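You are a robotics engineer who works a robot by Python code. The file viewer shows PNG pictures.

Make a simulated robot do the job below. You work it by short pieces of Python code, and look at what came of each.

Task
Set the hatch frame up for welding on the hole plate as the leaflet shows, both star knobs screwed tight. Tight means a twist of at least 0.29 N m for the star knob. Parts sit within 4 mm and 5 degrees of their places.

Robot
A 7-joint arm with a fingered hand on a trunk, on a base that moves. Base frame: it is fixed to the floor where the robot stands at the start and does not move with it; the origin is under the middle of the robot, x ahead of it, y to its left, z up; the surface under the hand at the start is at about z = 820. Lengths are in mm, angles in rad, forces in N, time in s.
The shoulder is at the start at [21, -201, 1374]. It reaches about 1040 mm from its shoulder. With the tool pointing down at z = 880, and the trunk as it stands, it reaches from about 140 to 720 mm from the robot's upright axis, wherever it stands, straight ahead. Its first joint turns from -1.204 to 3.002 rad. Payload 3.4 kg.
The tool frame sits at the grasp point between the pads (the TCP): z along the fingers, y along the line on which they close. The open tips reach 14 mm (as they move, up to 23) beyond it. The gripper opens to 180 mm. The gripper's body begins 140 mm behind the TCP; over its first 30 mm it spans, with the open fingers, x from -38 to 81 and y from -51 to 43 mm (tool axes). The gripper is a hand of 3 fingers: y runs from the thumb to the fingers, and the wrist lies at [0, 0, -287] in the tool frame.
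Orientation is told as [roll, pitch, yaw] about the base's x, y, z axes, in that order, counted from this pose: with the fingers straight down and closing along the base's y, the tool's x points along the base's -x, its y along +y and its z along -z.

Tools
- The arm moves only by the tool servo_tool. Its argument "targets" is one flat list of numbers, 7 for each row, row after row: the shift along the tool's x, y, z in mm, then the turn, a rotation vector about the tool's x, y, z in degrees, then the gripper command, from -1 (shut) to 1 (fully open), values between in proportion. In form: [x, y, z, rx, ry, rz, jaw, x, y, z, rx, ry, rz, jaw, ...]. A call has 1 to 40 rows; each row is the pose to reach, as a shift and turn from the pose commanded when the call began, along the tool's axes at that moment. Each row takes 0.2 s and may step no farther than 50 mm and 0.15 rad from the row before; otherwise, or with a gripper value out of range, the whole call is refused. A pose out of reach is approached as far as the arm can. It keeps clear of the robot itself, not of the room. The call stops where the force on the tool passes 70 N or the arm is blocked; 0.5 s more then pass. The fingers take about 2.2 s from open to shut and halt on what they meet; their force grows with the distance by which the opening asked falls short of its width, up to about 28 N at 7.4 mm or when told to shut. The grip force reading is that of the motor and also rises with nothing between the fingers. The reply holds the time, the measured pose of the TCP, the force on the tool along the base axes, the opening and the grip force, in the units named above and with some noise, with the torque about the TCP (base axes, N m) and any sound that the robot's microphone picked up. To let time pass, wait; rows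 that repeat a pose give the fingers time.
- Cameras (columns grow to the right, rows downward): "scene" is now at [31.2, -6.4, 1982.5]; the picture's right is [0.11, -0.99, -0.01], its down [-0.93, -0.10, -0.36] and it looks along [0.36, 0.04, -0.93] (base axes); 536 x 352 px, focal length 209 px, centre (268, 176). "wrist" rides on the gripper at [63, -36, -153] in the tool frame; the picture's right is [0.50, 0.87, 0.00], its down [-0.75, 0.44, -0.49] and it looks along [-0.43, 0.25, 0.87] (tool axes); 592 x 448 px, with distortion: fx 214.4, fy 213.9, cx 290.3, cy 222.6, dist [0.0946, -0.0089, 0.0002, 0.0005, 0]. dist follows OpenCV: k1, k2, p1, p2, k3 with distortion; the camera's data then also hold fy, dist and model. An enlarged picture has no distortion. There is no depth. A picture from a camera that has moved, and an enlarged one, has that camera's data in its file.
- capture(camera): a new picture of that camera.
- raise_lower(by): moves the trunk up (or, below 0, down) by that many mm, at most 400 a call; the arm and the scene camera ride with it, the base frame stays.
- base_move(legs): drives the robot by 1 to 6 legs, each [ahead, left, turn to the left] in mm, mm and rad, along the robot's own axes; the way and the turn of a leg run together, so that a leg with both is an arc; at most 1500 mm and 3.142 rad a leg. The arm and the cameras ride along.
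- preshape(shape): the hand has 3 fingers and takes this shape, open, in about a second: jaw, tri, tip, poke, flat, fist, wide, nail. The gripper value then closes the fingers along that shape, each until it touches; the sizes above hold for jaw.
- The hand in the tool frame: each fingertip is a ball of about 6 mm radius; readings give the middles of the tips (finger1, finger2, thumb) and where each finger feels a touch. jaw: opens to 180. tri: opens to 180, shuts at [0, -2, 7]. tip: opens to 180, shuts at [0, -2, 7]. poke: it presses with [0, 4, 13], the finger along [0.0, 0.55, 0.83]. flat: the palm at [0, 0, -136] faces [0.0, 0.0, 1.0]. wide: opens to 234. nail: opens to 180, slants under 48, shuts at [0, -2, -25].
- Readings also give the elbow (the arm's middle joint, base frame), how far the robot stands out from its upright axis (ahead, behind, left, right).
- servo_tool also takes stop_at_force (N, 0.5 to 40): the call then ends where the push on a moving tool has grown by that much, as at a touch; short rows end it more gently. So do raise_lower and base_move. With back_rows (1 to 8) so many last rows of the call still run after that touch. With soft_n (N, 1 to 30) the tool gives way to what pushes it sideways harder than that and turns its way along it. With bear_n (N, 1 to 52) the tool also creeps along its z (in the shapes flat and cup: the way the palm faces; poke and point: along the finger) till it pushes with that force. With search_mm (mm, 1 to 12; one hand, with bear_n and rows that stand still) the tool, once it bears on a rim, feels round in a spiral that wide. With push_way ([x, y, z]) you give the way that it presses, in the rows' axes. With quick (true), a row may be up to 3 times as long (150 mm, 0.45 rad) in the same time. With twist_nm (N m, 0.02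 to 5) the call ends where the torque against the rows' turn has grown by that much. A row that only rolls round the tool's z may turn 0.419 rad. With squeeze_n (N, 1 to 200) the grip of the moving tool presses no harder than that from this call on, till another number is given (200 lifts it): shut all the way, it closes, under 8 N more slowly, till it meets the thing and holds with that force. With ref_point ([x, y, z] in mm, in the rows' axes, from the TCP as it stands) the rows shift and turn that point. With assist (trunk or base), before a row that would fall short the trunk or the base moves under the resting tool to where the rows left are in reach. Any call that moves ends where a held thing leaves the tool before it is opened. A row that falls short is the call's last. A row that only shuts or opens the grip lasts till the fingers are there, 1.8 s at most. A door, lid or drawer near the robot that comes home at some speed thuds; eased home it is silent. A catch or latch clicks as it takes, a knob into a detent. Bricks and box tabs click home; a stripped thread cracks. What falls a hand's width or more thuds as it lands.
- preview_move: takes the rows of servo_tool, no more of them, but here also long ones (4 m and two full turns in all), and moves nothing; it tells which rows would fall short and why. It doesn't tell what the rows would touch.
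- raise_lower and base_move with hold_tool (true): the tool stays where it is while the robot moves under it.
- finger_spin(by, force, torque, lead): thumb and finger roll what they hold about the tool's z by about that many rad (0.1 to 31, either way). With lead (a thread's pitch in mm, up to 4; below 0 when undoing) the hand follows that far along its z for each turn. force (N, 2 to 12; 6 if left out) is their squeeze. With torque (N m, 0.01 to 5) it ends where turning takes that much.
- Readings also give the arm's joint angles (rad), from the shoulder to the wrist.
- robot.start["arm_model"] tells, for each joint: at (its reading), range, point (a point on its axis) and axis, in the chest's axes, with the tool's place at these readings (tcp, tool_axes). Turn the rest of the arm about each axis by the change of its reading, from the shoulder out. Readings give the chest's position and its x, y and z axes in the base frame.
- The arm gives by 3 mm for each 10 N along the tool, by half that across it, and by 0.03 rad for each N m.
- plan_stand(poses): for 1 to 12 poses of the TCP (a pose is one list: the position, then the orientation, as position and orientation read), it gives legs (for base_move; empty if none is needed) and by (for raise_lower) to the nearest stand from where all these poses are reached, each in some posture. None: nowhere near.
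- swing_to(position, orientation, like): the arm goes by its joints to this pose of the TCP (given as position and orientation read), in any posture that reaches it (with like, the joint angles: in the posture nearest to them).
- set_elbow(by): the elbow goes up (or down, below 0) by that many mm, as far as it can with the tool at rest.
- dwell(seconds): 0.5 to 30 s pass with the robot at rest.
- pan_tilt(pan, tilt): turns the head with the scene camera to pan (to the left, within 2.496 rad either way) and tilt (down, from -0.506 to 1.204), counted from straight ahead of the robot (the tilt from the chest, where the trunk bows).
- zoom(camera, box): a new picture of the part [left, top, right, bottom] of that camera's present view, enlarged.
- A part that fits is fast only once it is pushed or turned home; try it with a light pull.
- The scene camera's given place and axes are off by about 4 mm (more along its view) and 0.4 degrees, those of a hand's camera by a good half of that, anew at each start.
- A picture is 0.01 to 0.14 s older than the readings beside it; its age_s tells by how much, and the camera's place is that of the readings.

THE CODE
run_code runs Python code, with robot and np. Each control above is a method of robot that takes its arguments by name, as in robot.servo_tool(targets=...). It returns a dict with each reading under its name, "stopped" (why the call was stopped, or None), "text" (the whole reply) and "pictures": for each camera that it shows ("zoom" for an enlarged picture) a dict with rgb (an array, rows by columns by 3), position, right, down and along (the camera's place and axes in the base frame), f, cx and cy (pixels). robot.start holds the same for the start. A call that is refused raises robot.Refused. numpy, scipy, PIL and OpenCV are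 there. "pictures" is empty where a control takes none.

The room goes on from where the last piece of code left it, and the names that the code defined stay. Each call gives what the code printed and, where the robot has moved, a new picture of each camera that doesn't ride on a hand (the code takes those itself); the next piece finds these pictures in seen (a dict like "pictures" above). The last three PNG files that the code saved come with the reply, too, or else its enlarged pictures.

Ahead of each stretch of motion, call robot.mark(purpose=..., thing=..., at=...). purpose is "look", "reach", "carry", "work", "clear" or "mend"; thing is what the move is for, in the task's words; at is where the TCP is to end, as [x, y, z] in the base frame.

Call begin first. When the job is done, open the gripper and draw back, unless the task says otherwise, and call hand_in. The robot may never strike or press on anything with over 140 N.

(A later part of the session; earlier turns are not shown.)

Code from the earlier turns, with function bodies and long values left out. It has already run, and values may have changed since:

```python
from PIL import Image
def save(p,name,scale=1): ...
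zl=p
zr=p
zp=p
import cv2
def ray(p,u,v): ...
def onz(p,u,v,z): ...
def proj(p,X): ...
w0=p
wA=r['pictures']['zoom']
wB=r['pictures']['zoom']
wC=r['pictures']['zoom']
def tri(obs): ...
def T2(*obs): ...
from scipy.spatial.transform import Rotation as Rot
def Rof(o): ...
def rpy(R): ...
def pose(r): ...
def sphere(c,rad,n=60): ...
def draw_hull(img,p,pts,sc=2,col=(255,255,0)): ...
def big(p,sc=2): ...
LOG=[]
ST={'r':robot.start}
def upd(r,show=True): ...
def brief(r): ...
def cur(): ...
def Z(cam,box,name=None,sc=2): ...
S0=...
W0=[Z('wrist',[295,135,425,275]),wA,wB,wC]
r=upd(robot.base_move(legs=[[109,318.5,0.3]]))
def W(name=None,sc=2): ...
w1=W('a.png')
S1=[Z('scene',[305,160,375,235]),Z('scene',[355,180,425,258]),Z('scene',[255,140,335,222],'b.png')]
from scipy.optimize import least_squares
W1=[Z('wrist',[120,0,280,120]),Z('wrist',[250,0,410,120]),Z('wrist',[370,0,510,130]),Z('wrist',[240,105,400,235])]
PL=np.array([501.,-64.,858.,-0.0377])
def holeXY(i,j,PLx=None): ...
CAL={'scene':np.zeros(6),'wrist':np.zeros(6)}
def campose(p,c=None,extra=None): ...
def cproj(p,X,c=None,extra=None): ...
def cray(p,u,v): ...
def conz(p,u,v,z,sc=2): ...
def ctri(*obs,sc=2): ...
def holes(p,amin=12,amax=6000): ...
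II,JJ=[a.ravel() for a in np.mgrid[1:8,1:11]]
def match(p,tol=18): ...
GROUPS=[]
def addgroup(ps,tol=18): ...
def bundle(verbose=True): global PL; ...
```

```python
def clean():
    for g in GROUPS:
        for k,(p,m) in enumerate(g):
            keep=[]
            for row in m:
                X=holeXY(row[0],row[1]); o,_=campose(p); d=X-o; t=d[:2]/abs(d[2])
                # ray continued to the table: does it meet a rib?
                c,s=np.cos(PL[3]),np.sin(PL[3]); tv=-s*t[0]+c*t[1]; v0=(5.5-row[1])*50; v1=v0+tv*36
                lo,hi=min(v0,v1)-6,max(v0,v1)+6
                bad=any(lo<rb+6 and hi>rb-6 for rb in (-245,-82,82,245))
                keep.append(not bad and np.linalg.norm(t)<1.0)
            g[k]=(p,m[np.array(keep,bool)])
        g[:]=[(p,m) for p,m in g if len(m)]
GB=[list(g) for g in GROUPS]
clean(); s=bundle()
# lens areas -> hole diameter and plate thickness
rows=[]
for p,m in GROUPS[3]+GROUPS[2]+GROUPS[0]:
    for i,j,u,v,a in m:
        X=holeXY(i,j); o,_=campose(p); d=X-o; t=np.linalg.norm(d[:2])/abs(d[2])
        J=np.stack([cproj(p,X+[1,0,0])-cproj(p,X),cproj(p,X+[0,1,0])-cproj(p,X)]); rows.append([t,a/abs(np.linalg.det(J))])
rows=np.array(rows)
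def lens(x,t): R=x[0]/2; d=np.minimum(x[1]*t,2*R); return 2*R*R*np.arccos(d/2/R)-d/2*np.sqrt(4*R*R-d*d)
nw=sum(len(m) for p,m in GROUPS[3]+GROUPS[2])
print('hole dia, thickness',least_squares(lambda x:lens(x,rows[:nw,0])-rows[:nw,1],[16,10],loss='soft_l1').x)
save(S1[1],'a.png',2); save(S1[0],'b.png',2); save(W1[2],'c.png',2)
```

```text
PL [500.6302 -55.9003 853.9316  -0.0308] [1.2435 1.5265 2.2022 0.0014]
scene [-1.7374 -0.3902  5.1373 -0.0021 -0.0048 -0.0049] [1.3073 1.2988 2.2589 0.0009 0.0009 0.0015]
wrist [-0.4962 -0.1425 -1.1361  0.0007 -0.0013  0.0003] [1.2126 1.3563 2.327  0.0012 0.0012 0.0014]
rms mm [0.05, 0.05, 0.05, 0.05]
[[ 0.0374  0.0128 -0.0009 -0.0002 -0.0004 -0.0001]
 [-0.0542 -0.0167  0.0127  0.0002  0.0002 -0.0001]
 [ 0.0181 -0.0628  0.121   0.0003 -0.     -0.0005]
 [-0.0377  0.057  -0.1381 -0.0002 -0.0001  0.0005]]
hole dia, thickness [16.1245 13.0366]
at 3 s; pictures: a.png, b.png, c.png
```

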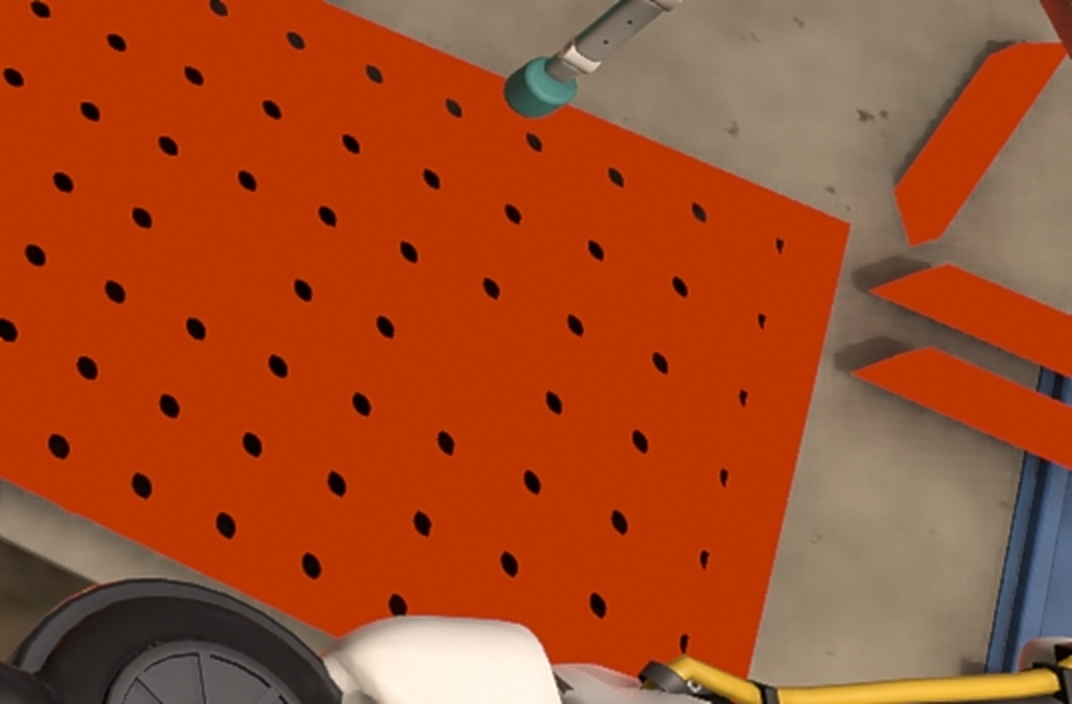

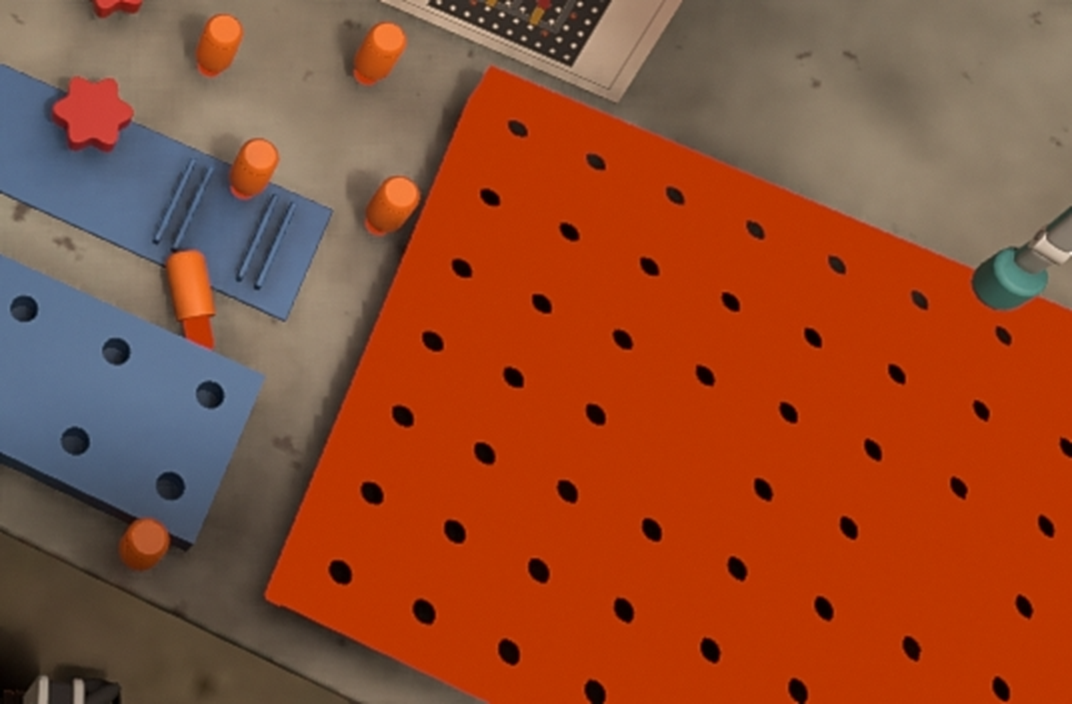

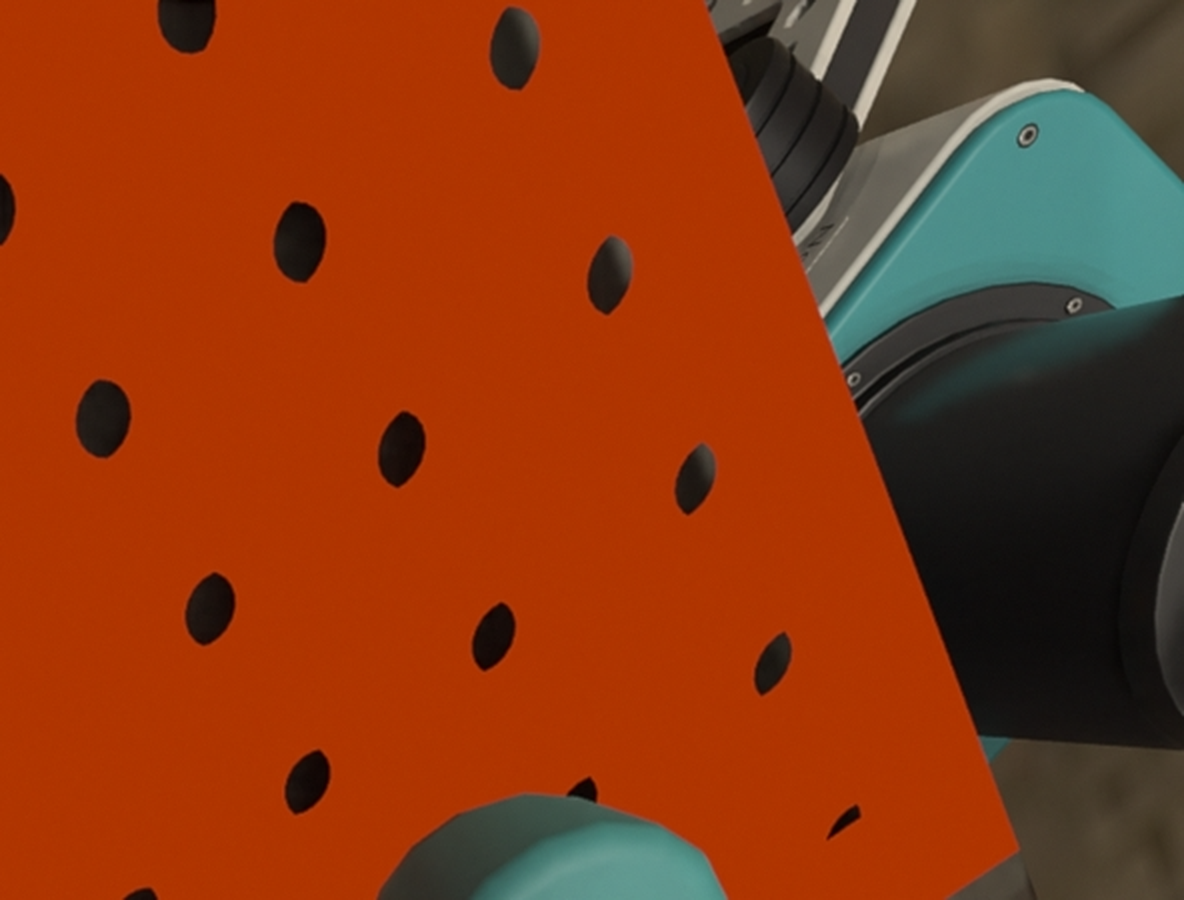

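```python
np.set_printoptions(precision=1,suppress=True,linewidth=160)
for p in (zl,zr,zp): p['cam']='scene'
def toPL(X):
    X=np.asarray(X,float); c,s=np.cos(PL[3]),np.sin(PL[3]); d=X[...,:2]-PL[:2]
    return np.stack([c*d[...,0]+s*d[...,1],-s*d[...,0]+c*d[...,1],X[...,2]],-1)
def fromPL(u,v,z):
    c,s=np.cos(PL[3]),np.sin(PL[3]); return np.array([PL[0]+c*u-s*v,PL[1]+s*u+c*v,z])
sl=S1[2]
print('table corner',ctri((zl,114,591),(sl,106,495),(w1,1098,485)))
print('washer1',ctri((zl,343,272),(sl,387,242),(wC,846,550)))
print('washer2',ctri((zl,267,398),(sl,289,347)))
print('tray corner',ctri((zl,354,349),(sl,383,324),(wC,932,472)))
X=ctri((zp,197,55),(S1[0],488,67),(W1[3],676,883)); print('plate back-left',X,toPL(X[0]))
X=ctri((zp,934,144),(S1[1],850,223)); print('plate back-right',X,toPL(X[0]))
print('front-left top',toPL(conz(W1[2],1019,850,860)),'front edge',toPL(conz(W1[2],702,0,860)))
print('front edge bottom', [toPL(conz(zp,u,v,848)) for u,v in ((200,563),(500,603),(800,646))])
print('ribs', [toPL(conz(zp,u,v,820)) for u,v in ((114,556),(127,557),(340,588),(355,590),(648,630),(664,632),(896,664),(912,665))])
print('table front edge',[toPL(conz(zp,u,v,820)) for u,v in ((0,589),(400,643),(800,700))])
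print('leaflet TL',ctri((zl,361,57),(sl,448,30)),'BR',ctri((zl,924,127),(sl,998,264),(w1,596,422)))
print('leaflet top',conz(w1,464,667,1100),conz(w1,464,667,1110),conz(w1,738,856,1110))
pinobs=dict(p1=((367,69),(469,55)),p2=((287,143),(378,108)),p3=((554,158),(637,198)),p4=((697,126),(786,206)),p5=((604,254),(670,312)),p6=((733,251),(798,347)),p7=((573,601),(566,660)))
PIN={}
for n,(a,b) in pinobs.items():
    X,e=ctri((zl,*a),(sl,*b)); PIN[n]=X; print(n,X,e)
print('knobs',ctri((zl,462,142),(sl,537,148)),ctri((zl,464,258),(sl,517,272)))
W1p=[Z('wrist',[335,185,445,315],'a.png'),Z('wrist',[470,130,550,190],'b.png')]
Z('scene',[288,172,312,198],'c.png');
```

```text
table corner (array([316.8, 598.8, 814.9]), array([0.3, 0.3, 0.6]))
washer1 (array([559.9, 500. , 821. ]), array([0.5, 0.3, 0.4]))
washer2 (array([461.9, 530.8, 817.8]), array([0.2, 0.2]))
tray corner (array([502.5, 478.2, 821.5]), array([0.5, 0.2, 0.4]))
plate back-left (array([688.1, 194.1, 857.6]), array([1.5, 0.7, 0.8])) [179.6 255.6 857.6]
plate back-right (array([ 674.1, -317. ,  857. ]), array([0.2, 0.2])) [ 181.4 -255.6  857. ]
front-left top [-179.7  254.4  860. ] front edge [-179.7   42.   860. ]
front edge bottom [array([-177.4,  191.7,  848. ]), array([-176.6,    0.7,  848. ]), array([-177.7, -186.9,  848. ])]
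ribs [array([-173.4,  251.8,  820. ]), array([-172.9,  243.3,  820. ]), array([-174. ,  103.1,  820. ]), array([-173.9,   93.3,  820. ]), array([-173.7,  -95.9,  820. ]), array([-173.6, -106.1,  820. ]), array([-173.6, -253.2,  820. ]), array([-172.9, -263.3,  820. ])]
table front edge [array([-205.4,  320.7,  820. ]), array([-204.3,   59.9,  820. ]), array([-205.1, -194.4,  820. ])]
leaflet TL (array([732.7, 526.3, 823.1]), array([0.5, 0.5])) BR (array([717.6, 107.8, 824.2]), array([0.2, 1.1, 0.9]))
leaflet top [ 843.4   88.3 1100. ] [ 830.3   80.1 1110. ] [ 840.7  443.6 1110. ]
p1 [693.3 497.3 872.2] [0.8 0.8]
p2 [628.9 538.5 873. ] [0.7 0.7]
p3 [636.3 352.1 875.1] [0.2 0.2]
p4 [672.2 258.9 874.1] [0.2 0.2]
p5 [566.1 303.7 878.9] [0.2 0.2]
p6 [579.4 219.1 874.5] [0.1 0.1]
p7 [329.3 282.2 868.2] [0. 0.]
knobs (array([659.7, 429.8, 843. ]), array([0.1, 0.1])) (array([565.3, 406.9, 849.8]), array([1.3, 1.3]))
at 3 s; pictures: a.png, b.png, c.png
```

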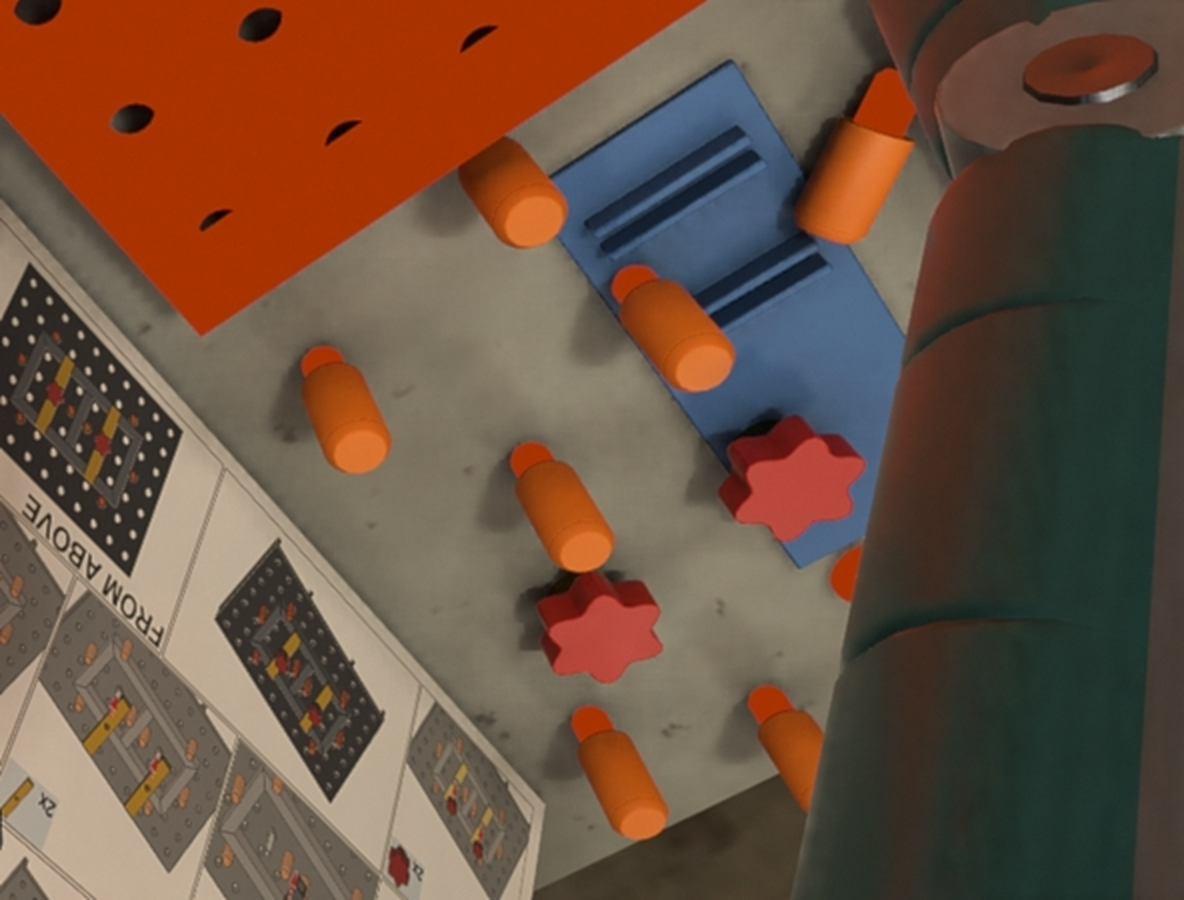

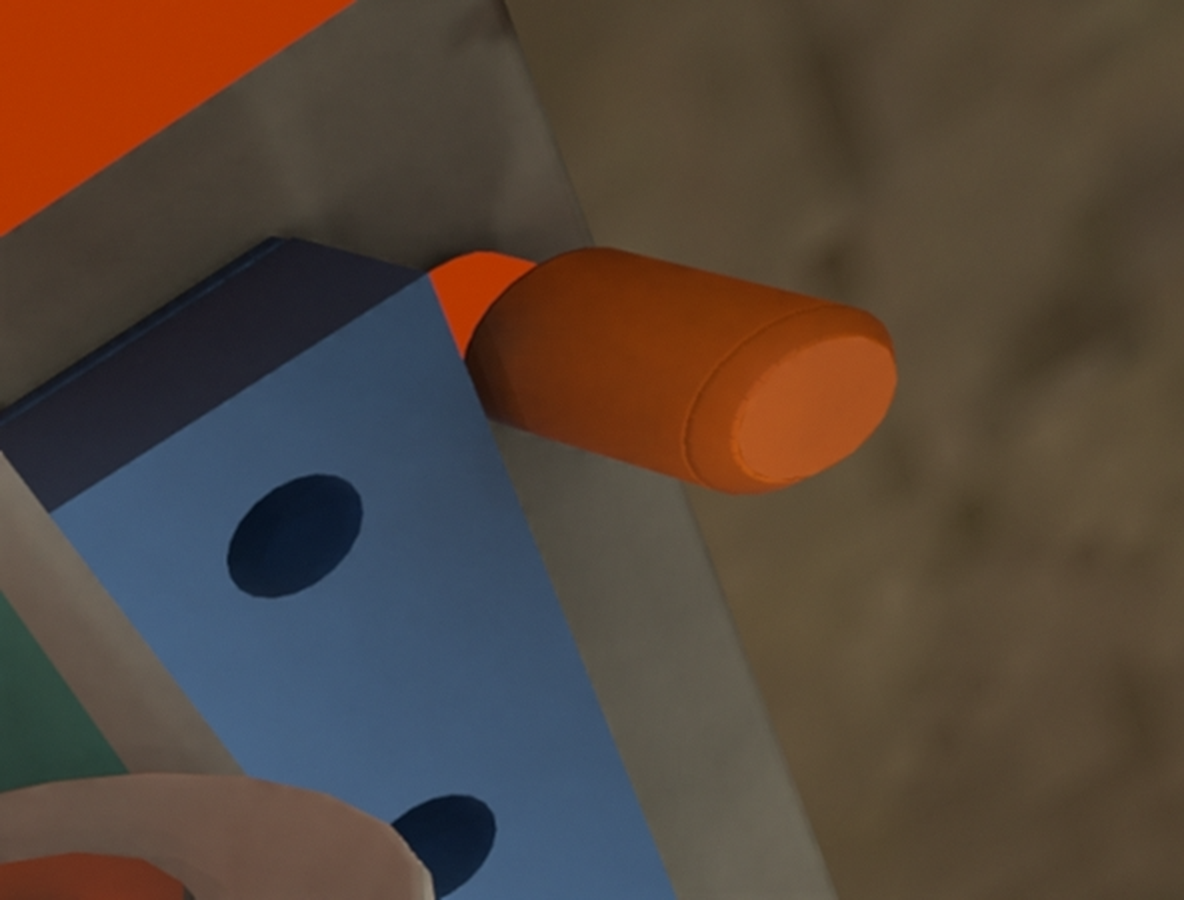

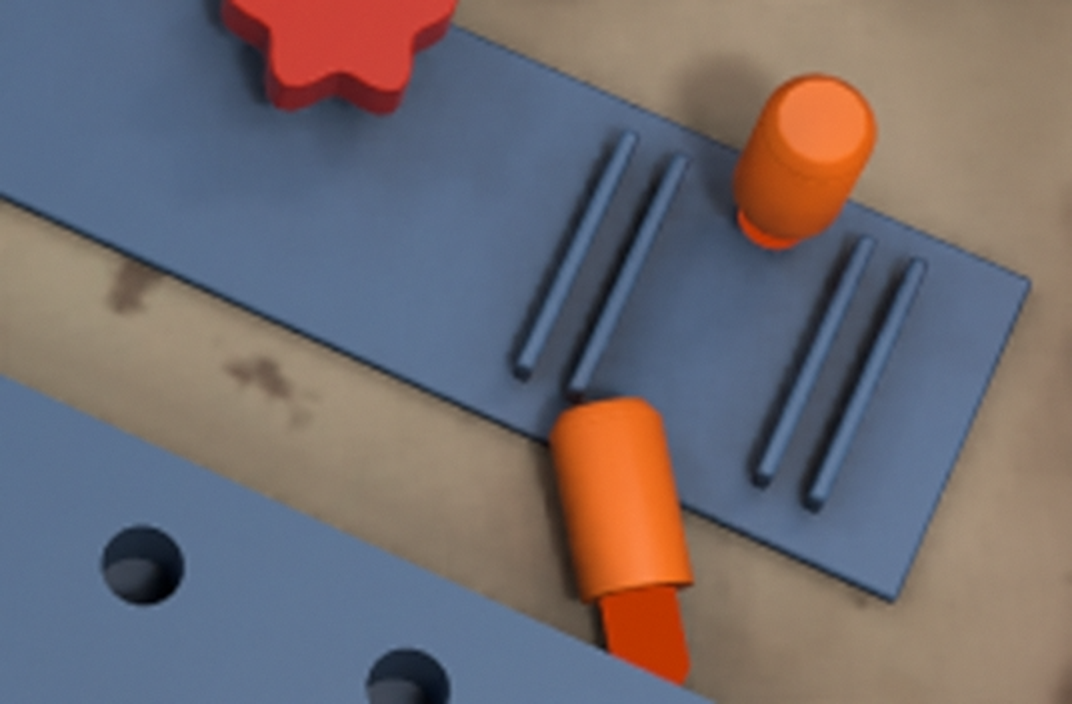

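```python
from scipy.ndimage import map_coordinates, gaussian_filter
def lathe(prof,n=48):
    a=np.linspace(0,2*np.pi,n,endpoint=False)
    return np.concatenate([np.stack([r*np.cos(a),r*np.sin(a),z+0*a],1) for r,z in prof])
def hull2(uv):
    idx=cv2.convexHull(uv.astype(np.float32),returnPoints=False).ravel(); return idx
def sil_samples(p,parts,step=4.0,occl=()):
    """samples on the outline of the union of convex parts: (part, i, j, t, normal)"""
    uvs=[cproj(p,P) for P in parts]; hs=[hull2(u) for u in uvs]; polys=[u[h].astype(np.float32) for u,h in zip(uvs,hs)]
    op=[cv2.convexHull(cproj(p,P).astype(np.float32)) for P in occl]
    out=[]
    for k,(uv,h) in enumerate(zip(uvs,hs)):
        c=uv[h].mean(0); acc=0
        for a,b in zip(h,np.roll(h,-1)):
            d=uv[b]-uv[a]; L=np.linalg.norm(d)
            if L<1e-6: continue
            n=np.array([d[1],-d[0]])/L
            if n@(uv[a]-c)<0: n=-n
            s=step-acc
            while s<L:
                q=uv[a]+d*s/L
                if all(cv2.pointPolygonTest(pp,(float(q[0]),float(q[1])),True)<-2 for kk,pp in enumerate(polys) if kk!=k) and all(cv2.pointPolygonTest(pp,(float(q[0]),float(q[1])),True)<-3 for pp in op):
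                    out.append((k,a,b,s/L,n[0],n[1],q[0],q[1]))
                s+=step
            acc=(acc+L)%step
    return np.array(out).reshape(-1,8)
def edge_find(F,S,rng,mind):
    """F: objectness image; finds the strongest falling edge along the normals"""
    ts=np.arange(-rng-3,rng+3.01,0.5)
    U=S[:,6,None]+S[:,4,None]*ts-.5; V=S[:,7,None]+S[:,5,None]*ts-.5
    ok=(U.min(1)>0)&(V.min(1)>0)&(U.max(1)<F.shape[1]-1)&(V.max(1)<F.shape[0]-1)
    val=map_coordinates(F,[V,U],order=1,mode='nearest')
    g=val[:,:-6]-val[:,6:]; tc=ts[3:-3]
    k=(g*np.exp(-(tc/(2.0*rng))**2)).argmax(1); gm=g[np.arange(len(g)),k]
    off=np.zeros(len(g))
    for n in range(len(g)):
        lo,hi=max(0,k[n]-5),min(len(tc),k[n]+6); w=np.clip(g[n,lo:hi]-0.4*gm[n],0,None)
        off[n]=(w*tc[lo:hi]).sum()/max(w.sum(),1e-9)
    ok&=(gm>mind)&(np.abs(off)<rng)
    return off,ok
def F_orange(p):
    im=p['rgb'].astype(float); s=im.sum(2)+30
    return np.clip(((im[...,0]-im[...,2])/s-0.15)/0.4,-0.1,1)
def F_head(p):
    im=p['rgb'].astype(float); s=im.sum(2)+30
    o=np.clip(((im[...,0]-im[...,2])/s-0.15)/0.3,0,1)
    return o*np.clip((im[...,1]/(im[...,0]+5)-0.27)/0.12,0,1)
def F_red(p):
    im=p['rgb'].astype(float); return np.clip((im[...,0]-im[...,1]-15)/105,-0.1,1.2)
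def F_yellow(p):
    im=p['rgb'].astype(float); s=im.sum(2)+30
    return np.clip(((im[...,1]-im[...,2])/s-0.05)/0.16,-0.1,1)*np.clip((im[...,1]/(im[...,0]+5)-0.35)/0.3,0,1)
def fitsil(model,x0,views,Ff,free=None,rngs=(3,2,1.2,1.0),mind=0.25,prior=None,occl=(),verbose=True,step=4.0):
    """rngs in mm"""
    x=np.array(x0,float); free=list(range(len(x))) if free is None else list(free); Fs=[Ff(p) for p in views]; x00=x.copy()
    for rg in rngs:
        obs=[]; parts=model(x)
        for p,F in zip(views,Fs):
            z=(parts[0].mean(0)-p['position'])@p['along']; ppm=p['f']/z
            S=sil_samples(p,parts,step,occl)
            if not len(S): continue
            off,ok=edge_find(F,S,max(2.5,round(rg*ppm)),mind); S=S[ok]; off=off[ok]
            if len(S): obs.append((p,S,S[:,6:8]+S[:,4:6]*off[:,None],ppm))
        def res(y):
            xx=x.copy(); xx[free]=y; parts=model(xx); R=[]
            for p,S,T,ppm in obs:
                q=np.zeros((len(S),2))
                for k,P in enumerate(parts):
                    m=S[:,0]==k
                    if m.any():
                        a=cproj(p,P[S[m,1].astype(int)]); b=cproj(p,P[S[m,2].astype(int)]); q[m]=a+(b-a)*S[m,3:4]
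                R.append(((q-T)*S[:,4:6]).sum(1)/ppm)
            if prior is not None: R.append((y-x00[free])/np.array(prior,float)[free]*0.3)
            return np.concatenate(R)
        s=least_squares(res,x[free],loss='cauchy',f_scale=0.3,x_scale='jac'); x[free]=s.x
    if verbose:
        r=res(s.x); print('fit',np.round(x,3).tolist(),'n',[len(o[1]) for o in obs],'med',round(float(np.median(np.abs(r))),2))
    return x
def overlay(p,parts,name=None,sc=2,im=None,col=(255,255,0)):
    im=big(p,sc) if im is None else im
    for P in parts:
        if ((P-p['position'])@p['along']).min()<5: continue
        uv=(cproj(p,P)*sc).astype(np.float32); h=cv2.convexHull(uv)
        cv2.polylines(im,[np.round((h-0.5)*16).astype(np.int32)],True,col,1,cv2.LINE_AA,4)
    if name: Image.fromarray(im).save(name)
    return im
def Zat(cam,X,half,name=None,ref=None):
    """enlarged picture round the point X, half = half-width in mm"""
    p=ref if ref is not None else robot.capture(camera=cam)['pictures'][cam]; p['cam']=cam
    d=np.array([[a,b,c] for a in(-1,1) for b in(-1,1) for c in(-1,1)])*np.array(half)*np.ones(3)
    uv=cproj(p,np.array(X)+d*0.75); Hh,Ww=p['rgb'].shape[:2]
    lo=np.maximum(uv.min(0),0); hi=np.minimum(uv.max(0),[Ww,Hh])
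    return Z(cam,[lo[0],lo[1],hi[0],hi[1]],name)
def pinparts(top,tilt=(0,0),D=24,Lh=40,ch=3,cw=3,d=15.5,Ls=20,tc=2,R=None):
    R=Rot.from_rotvec([tilt[0],tilt[1],0]).as_matrix() if R is None else R
    h=lathe([(D/2-cw,0),(D/2,-ch),(D/2,-Lh)]); s=lathe([(d/2,-Lh),(d/2,-Lh-Ls+tc),(d/2-tc,-Lh-Ls)])
    return [h@R.T+top,s@R.T+top]
names=['p3','p4','p5','p1','p7']
for n in PIN: PIN[n][2]=877
def model(x):
    out=[]
    for k,n in enumerate(names):
        out+=pinparts(np.array([x[7+2*k],x[8+2*k],x[0]+(2 if n=='p5' else 0)]),D=x[1],Lh=x[2],ch=x[3],cw=x[4],d=x[5],Ls=x[6])
    return out
for n,(a,b) in pinobs.items(): PIN[n]=(conz(zl,*a,877)+conz(sl,*b,877))/2
x0=np.r_[877,24,38,4,3,15.5,20,np.concatenate([PIN[n][:2] for n in names])]
x=fitsil(model,x0,[zl,S0[2],sl,W1p[0],W1p[1],wC],F_orange,rngs=(4,3,2,1.2,1,1),step=3)
overlay(W1p[0],model(x),'a.png'); overlay(wC,model(x),'b.png'); overlay(sl,model(x),'c.png');
```

```text
fit [881.618, 23.251, 41.348, 6.617, 5.877, 15.664, 20.337, 635.111, 351.001, 670.812, 257.796, 564.776, 303.391, 690.864, 495.29, 326.07, 279.68] n [111, 132, 101, 219, 164, 132] med 0.32
at 3 s; pictures: a.png, b.png, c.png
```

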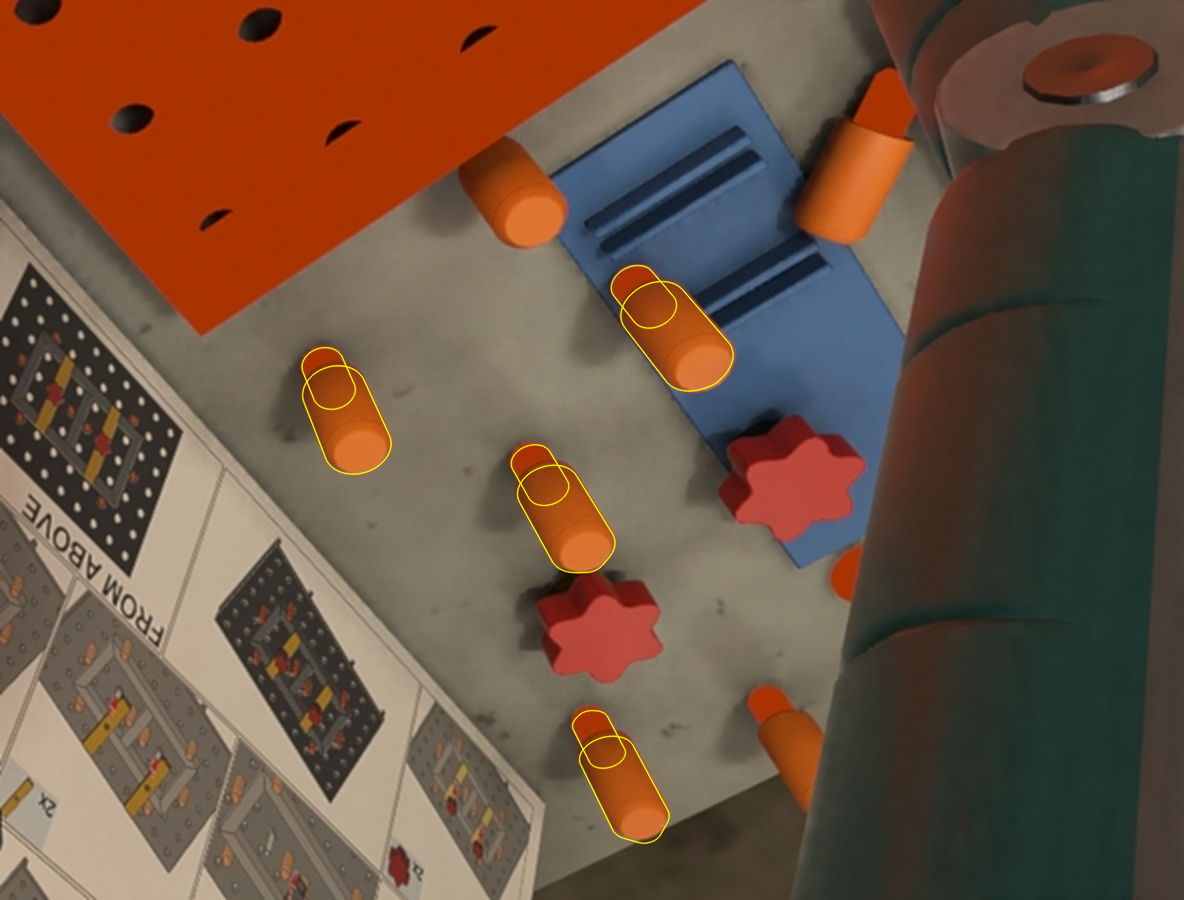

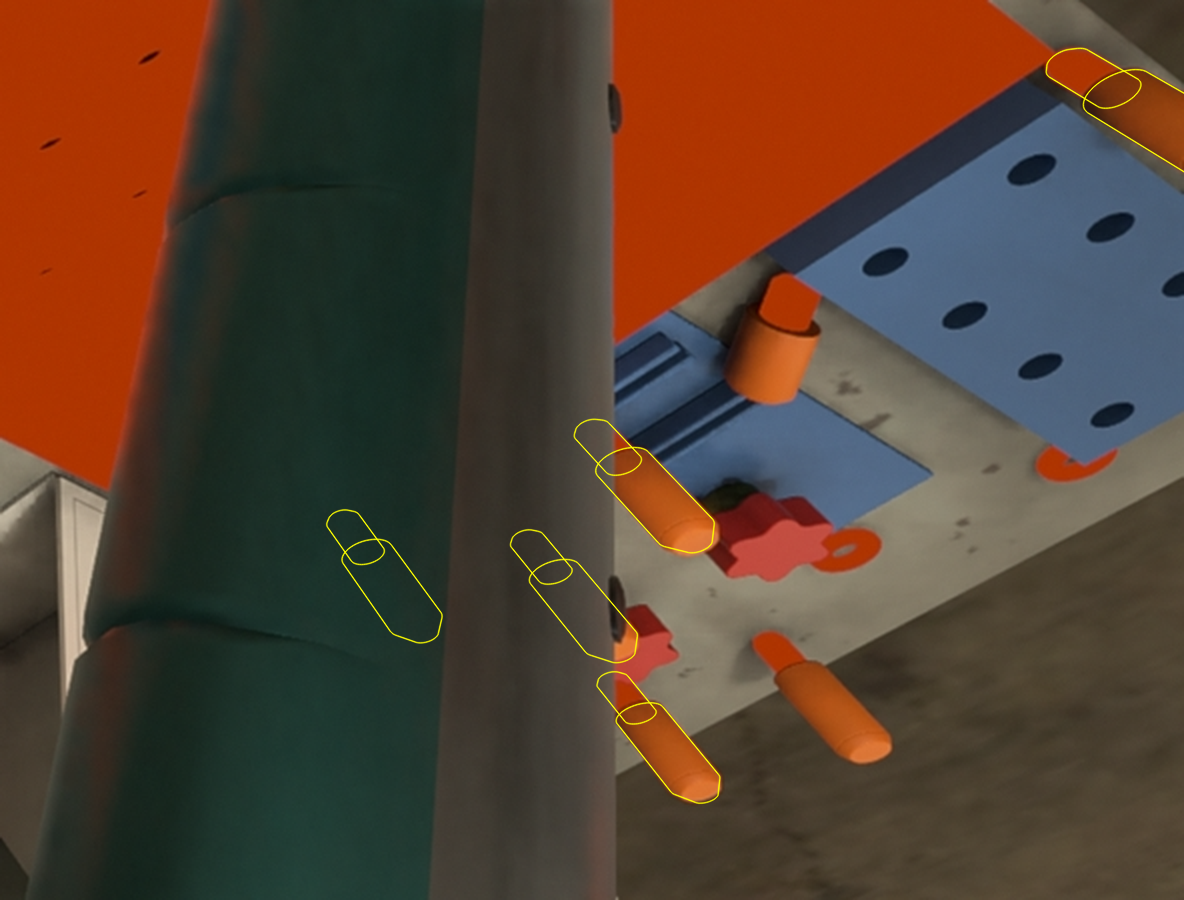

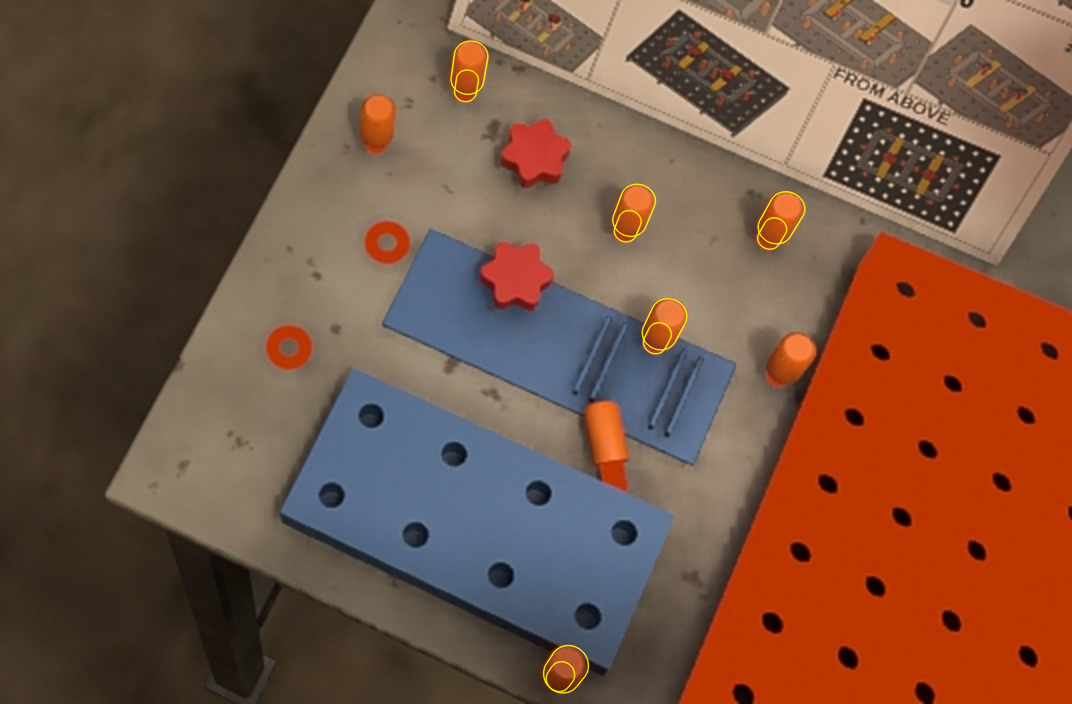

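```python
p=Z('scene',[385,140,440,195]); P0,Rr=cur()
def on_finger_plane(p,u,v,az):
    o,d=cray(p,u/2,v/2); o=Rr.T@(o-P0); d=Rr.T@d
    e=np.array([np.cos(az),np.sin(az),0]); n=np.array([-e[1],e[0],0]); X=o-d*(o@n)/(d@n); return np.array([X@e,X[2]])
az=np.radians(150)
for nm,(u,v) in dict(dist=(246,141),mid=(357,110),prox=(550,117),pucktop=(213,143),puckbot=(185,165)).items(): print(nm,on_finger_plane(p,u,v,az))
az=np.radians(30)
for nm,(u,v) in dict(dist=(932/2,386/2),).items(): pass
for nm,(u,v) in dict(dist=(872,293),mid=(934,386),base=(910,850)).items(): print('wrist f1',nm,on_finger_plane(w1,u,v,az))
im=big(p)
tips=np.array(ST['r']['fingertips'])@Rr.T+P0
overlay(p,[sphere(t,6.5) for t in tips],'a.png')
Z('scene',[400,110,500,190],'b.png');
```

```text
dist [ 94.7 -23.8]
mid [ 78.9 -71.7]
prox [  41.6 -130. ]
pucktop [101.5 -10.4]
puckbot [102.4   7.2]
wrist f1 dist [ 95.8 -18.5]
wrist f1 mid [ 79.1 -69.7]
wrist f1 base [  34.9 -133.1]
at 3 s; pictures: a.png, b.png
```

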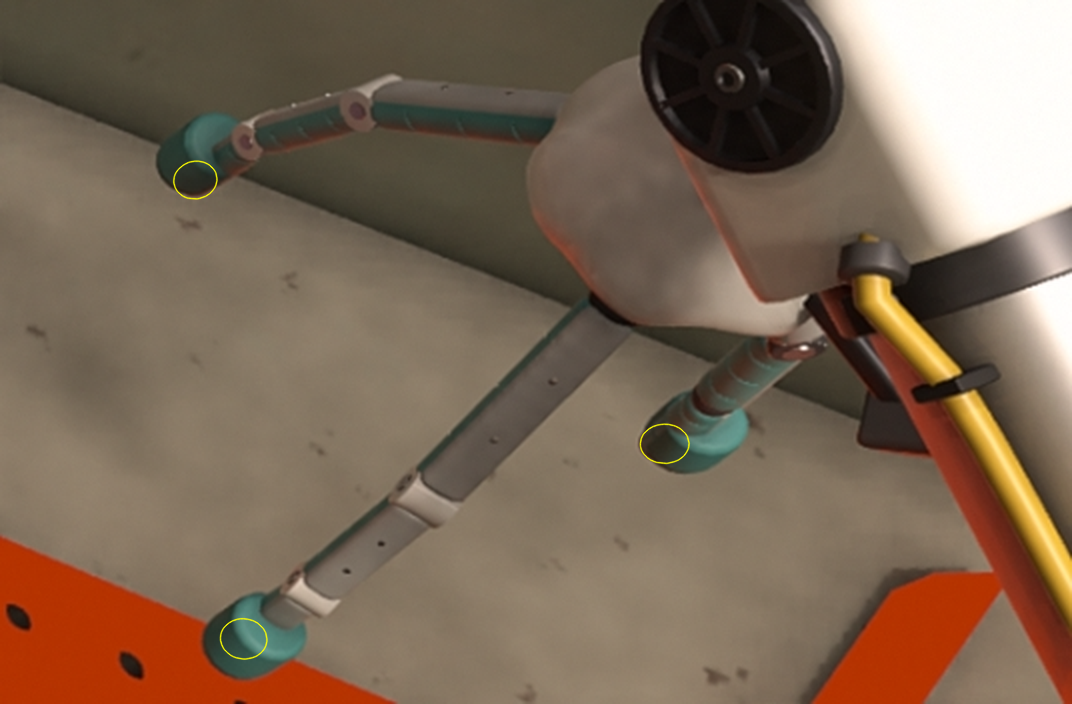

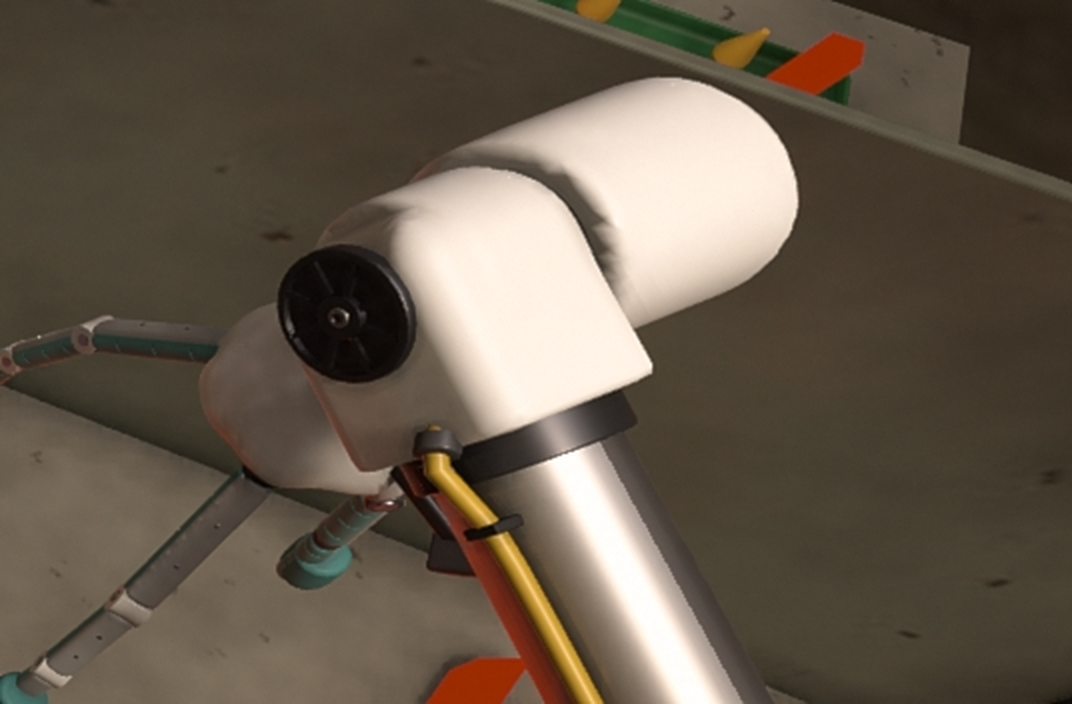

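```python
def boxpts(L,Wd,Hh): return np.array([[a*L/2,b*Wd/2,c*Hh] for a in(-1,1) for b in(-1,1) for c in(0,1)],float)
def rz(a): return Rot.from_rotvec([0,0,a]).as_matrix()
def strap(x): return [boxpts(x[4],x[5],x[6])@rz(x[3]).T+x[:3]]
xs=fitsil(strap,[317,-494,838,1.54,170,28,10],[zr,S0[4],wA],F_yellow,rngs=(6,4,2,1.2,1))
def tubepts(L,w,h,mitre=1):
    m=w*mitre
    q=[(-L/2,-w/2),(L/2,-w/2),(L/2-m,w/2),(-L/2+m,w/2)]
    return np.array([[a,b,z] for a,b in q for z in (0,h)],float)
def tube(x,mitre=1): return [tubepts(x[4],x[5],x[6],mitre)@rz(x[3]).T+x[:3]]
print(conz(zr,510,472,850),conz(zr,510,297,850),conz(zr,508,243,850))
xc=fitsil(lambda x:tube(x,0),[428,-500,838,1.54,126,25,25],[zr,S0[4],wA],F_red,rngs=(8,5,3,2,1.2,1))
overlay(wA,strap(xs)+tube(xc,0),'a.png')
robot.mark(purpose='reach',thing='strap under the hole plate',at=[400,-250,836])
r=upd(robot.preshape(shape='flat'))
W('b.png'); Z('scene',[385,135,450,195],'c.png');
```

```text
fit [322.163, -500.767, 832.72, 1.539, 175.352, 30.295, 9.959] n [64, 121, 141] med 0.2
[ 437.4 -501.7  850. ] [ 599.4 -510.6  850. ] [ 652.5 -511.7  850. ]
fit [452.973, -445.159, 835.259, 3.015, 19.925, -242.576, 21.988] n [2, 1, 2] med 0.0
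t 3.8 stop None pos [622.4, -27.2, 1153.5] ori [0.0, 0.001, 0.315] F [-0.5, -0.4, 0.2] M [0.01, 0.04, -0.04] open 0.0 gf 0.2
    fingertips: [[5.4, 10.7, 20.9], [-8.7, 3.9, 22.4], [0.7, 76.2, -17.2]] | joint angles: [1.283, 1.515, -1.079, 2.0, 1.637, -1.765, -1.086]
at 4 s; pictures: scene, a.png, b.png, c.png
```

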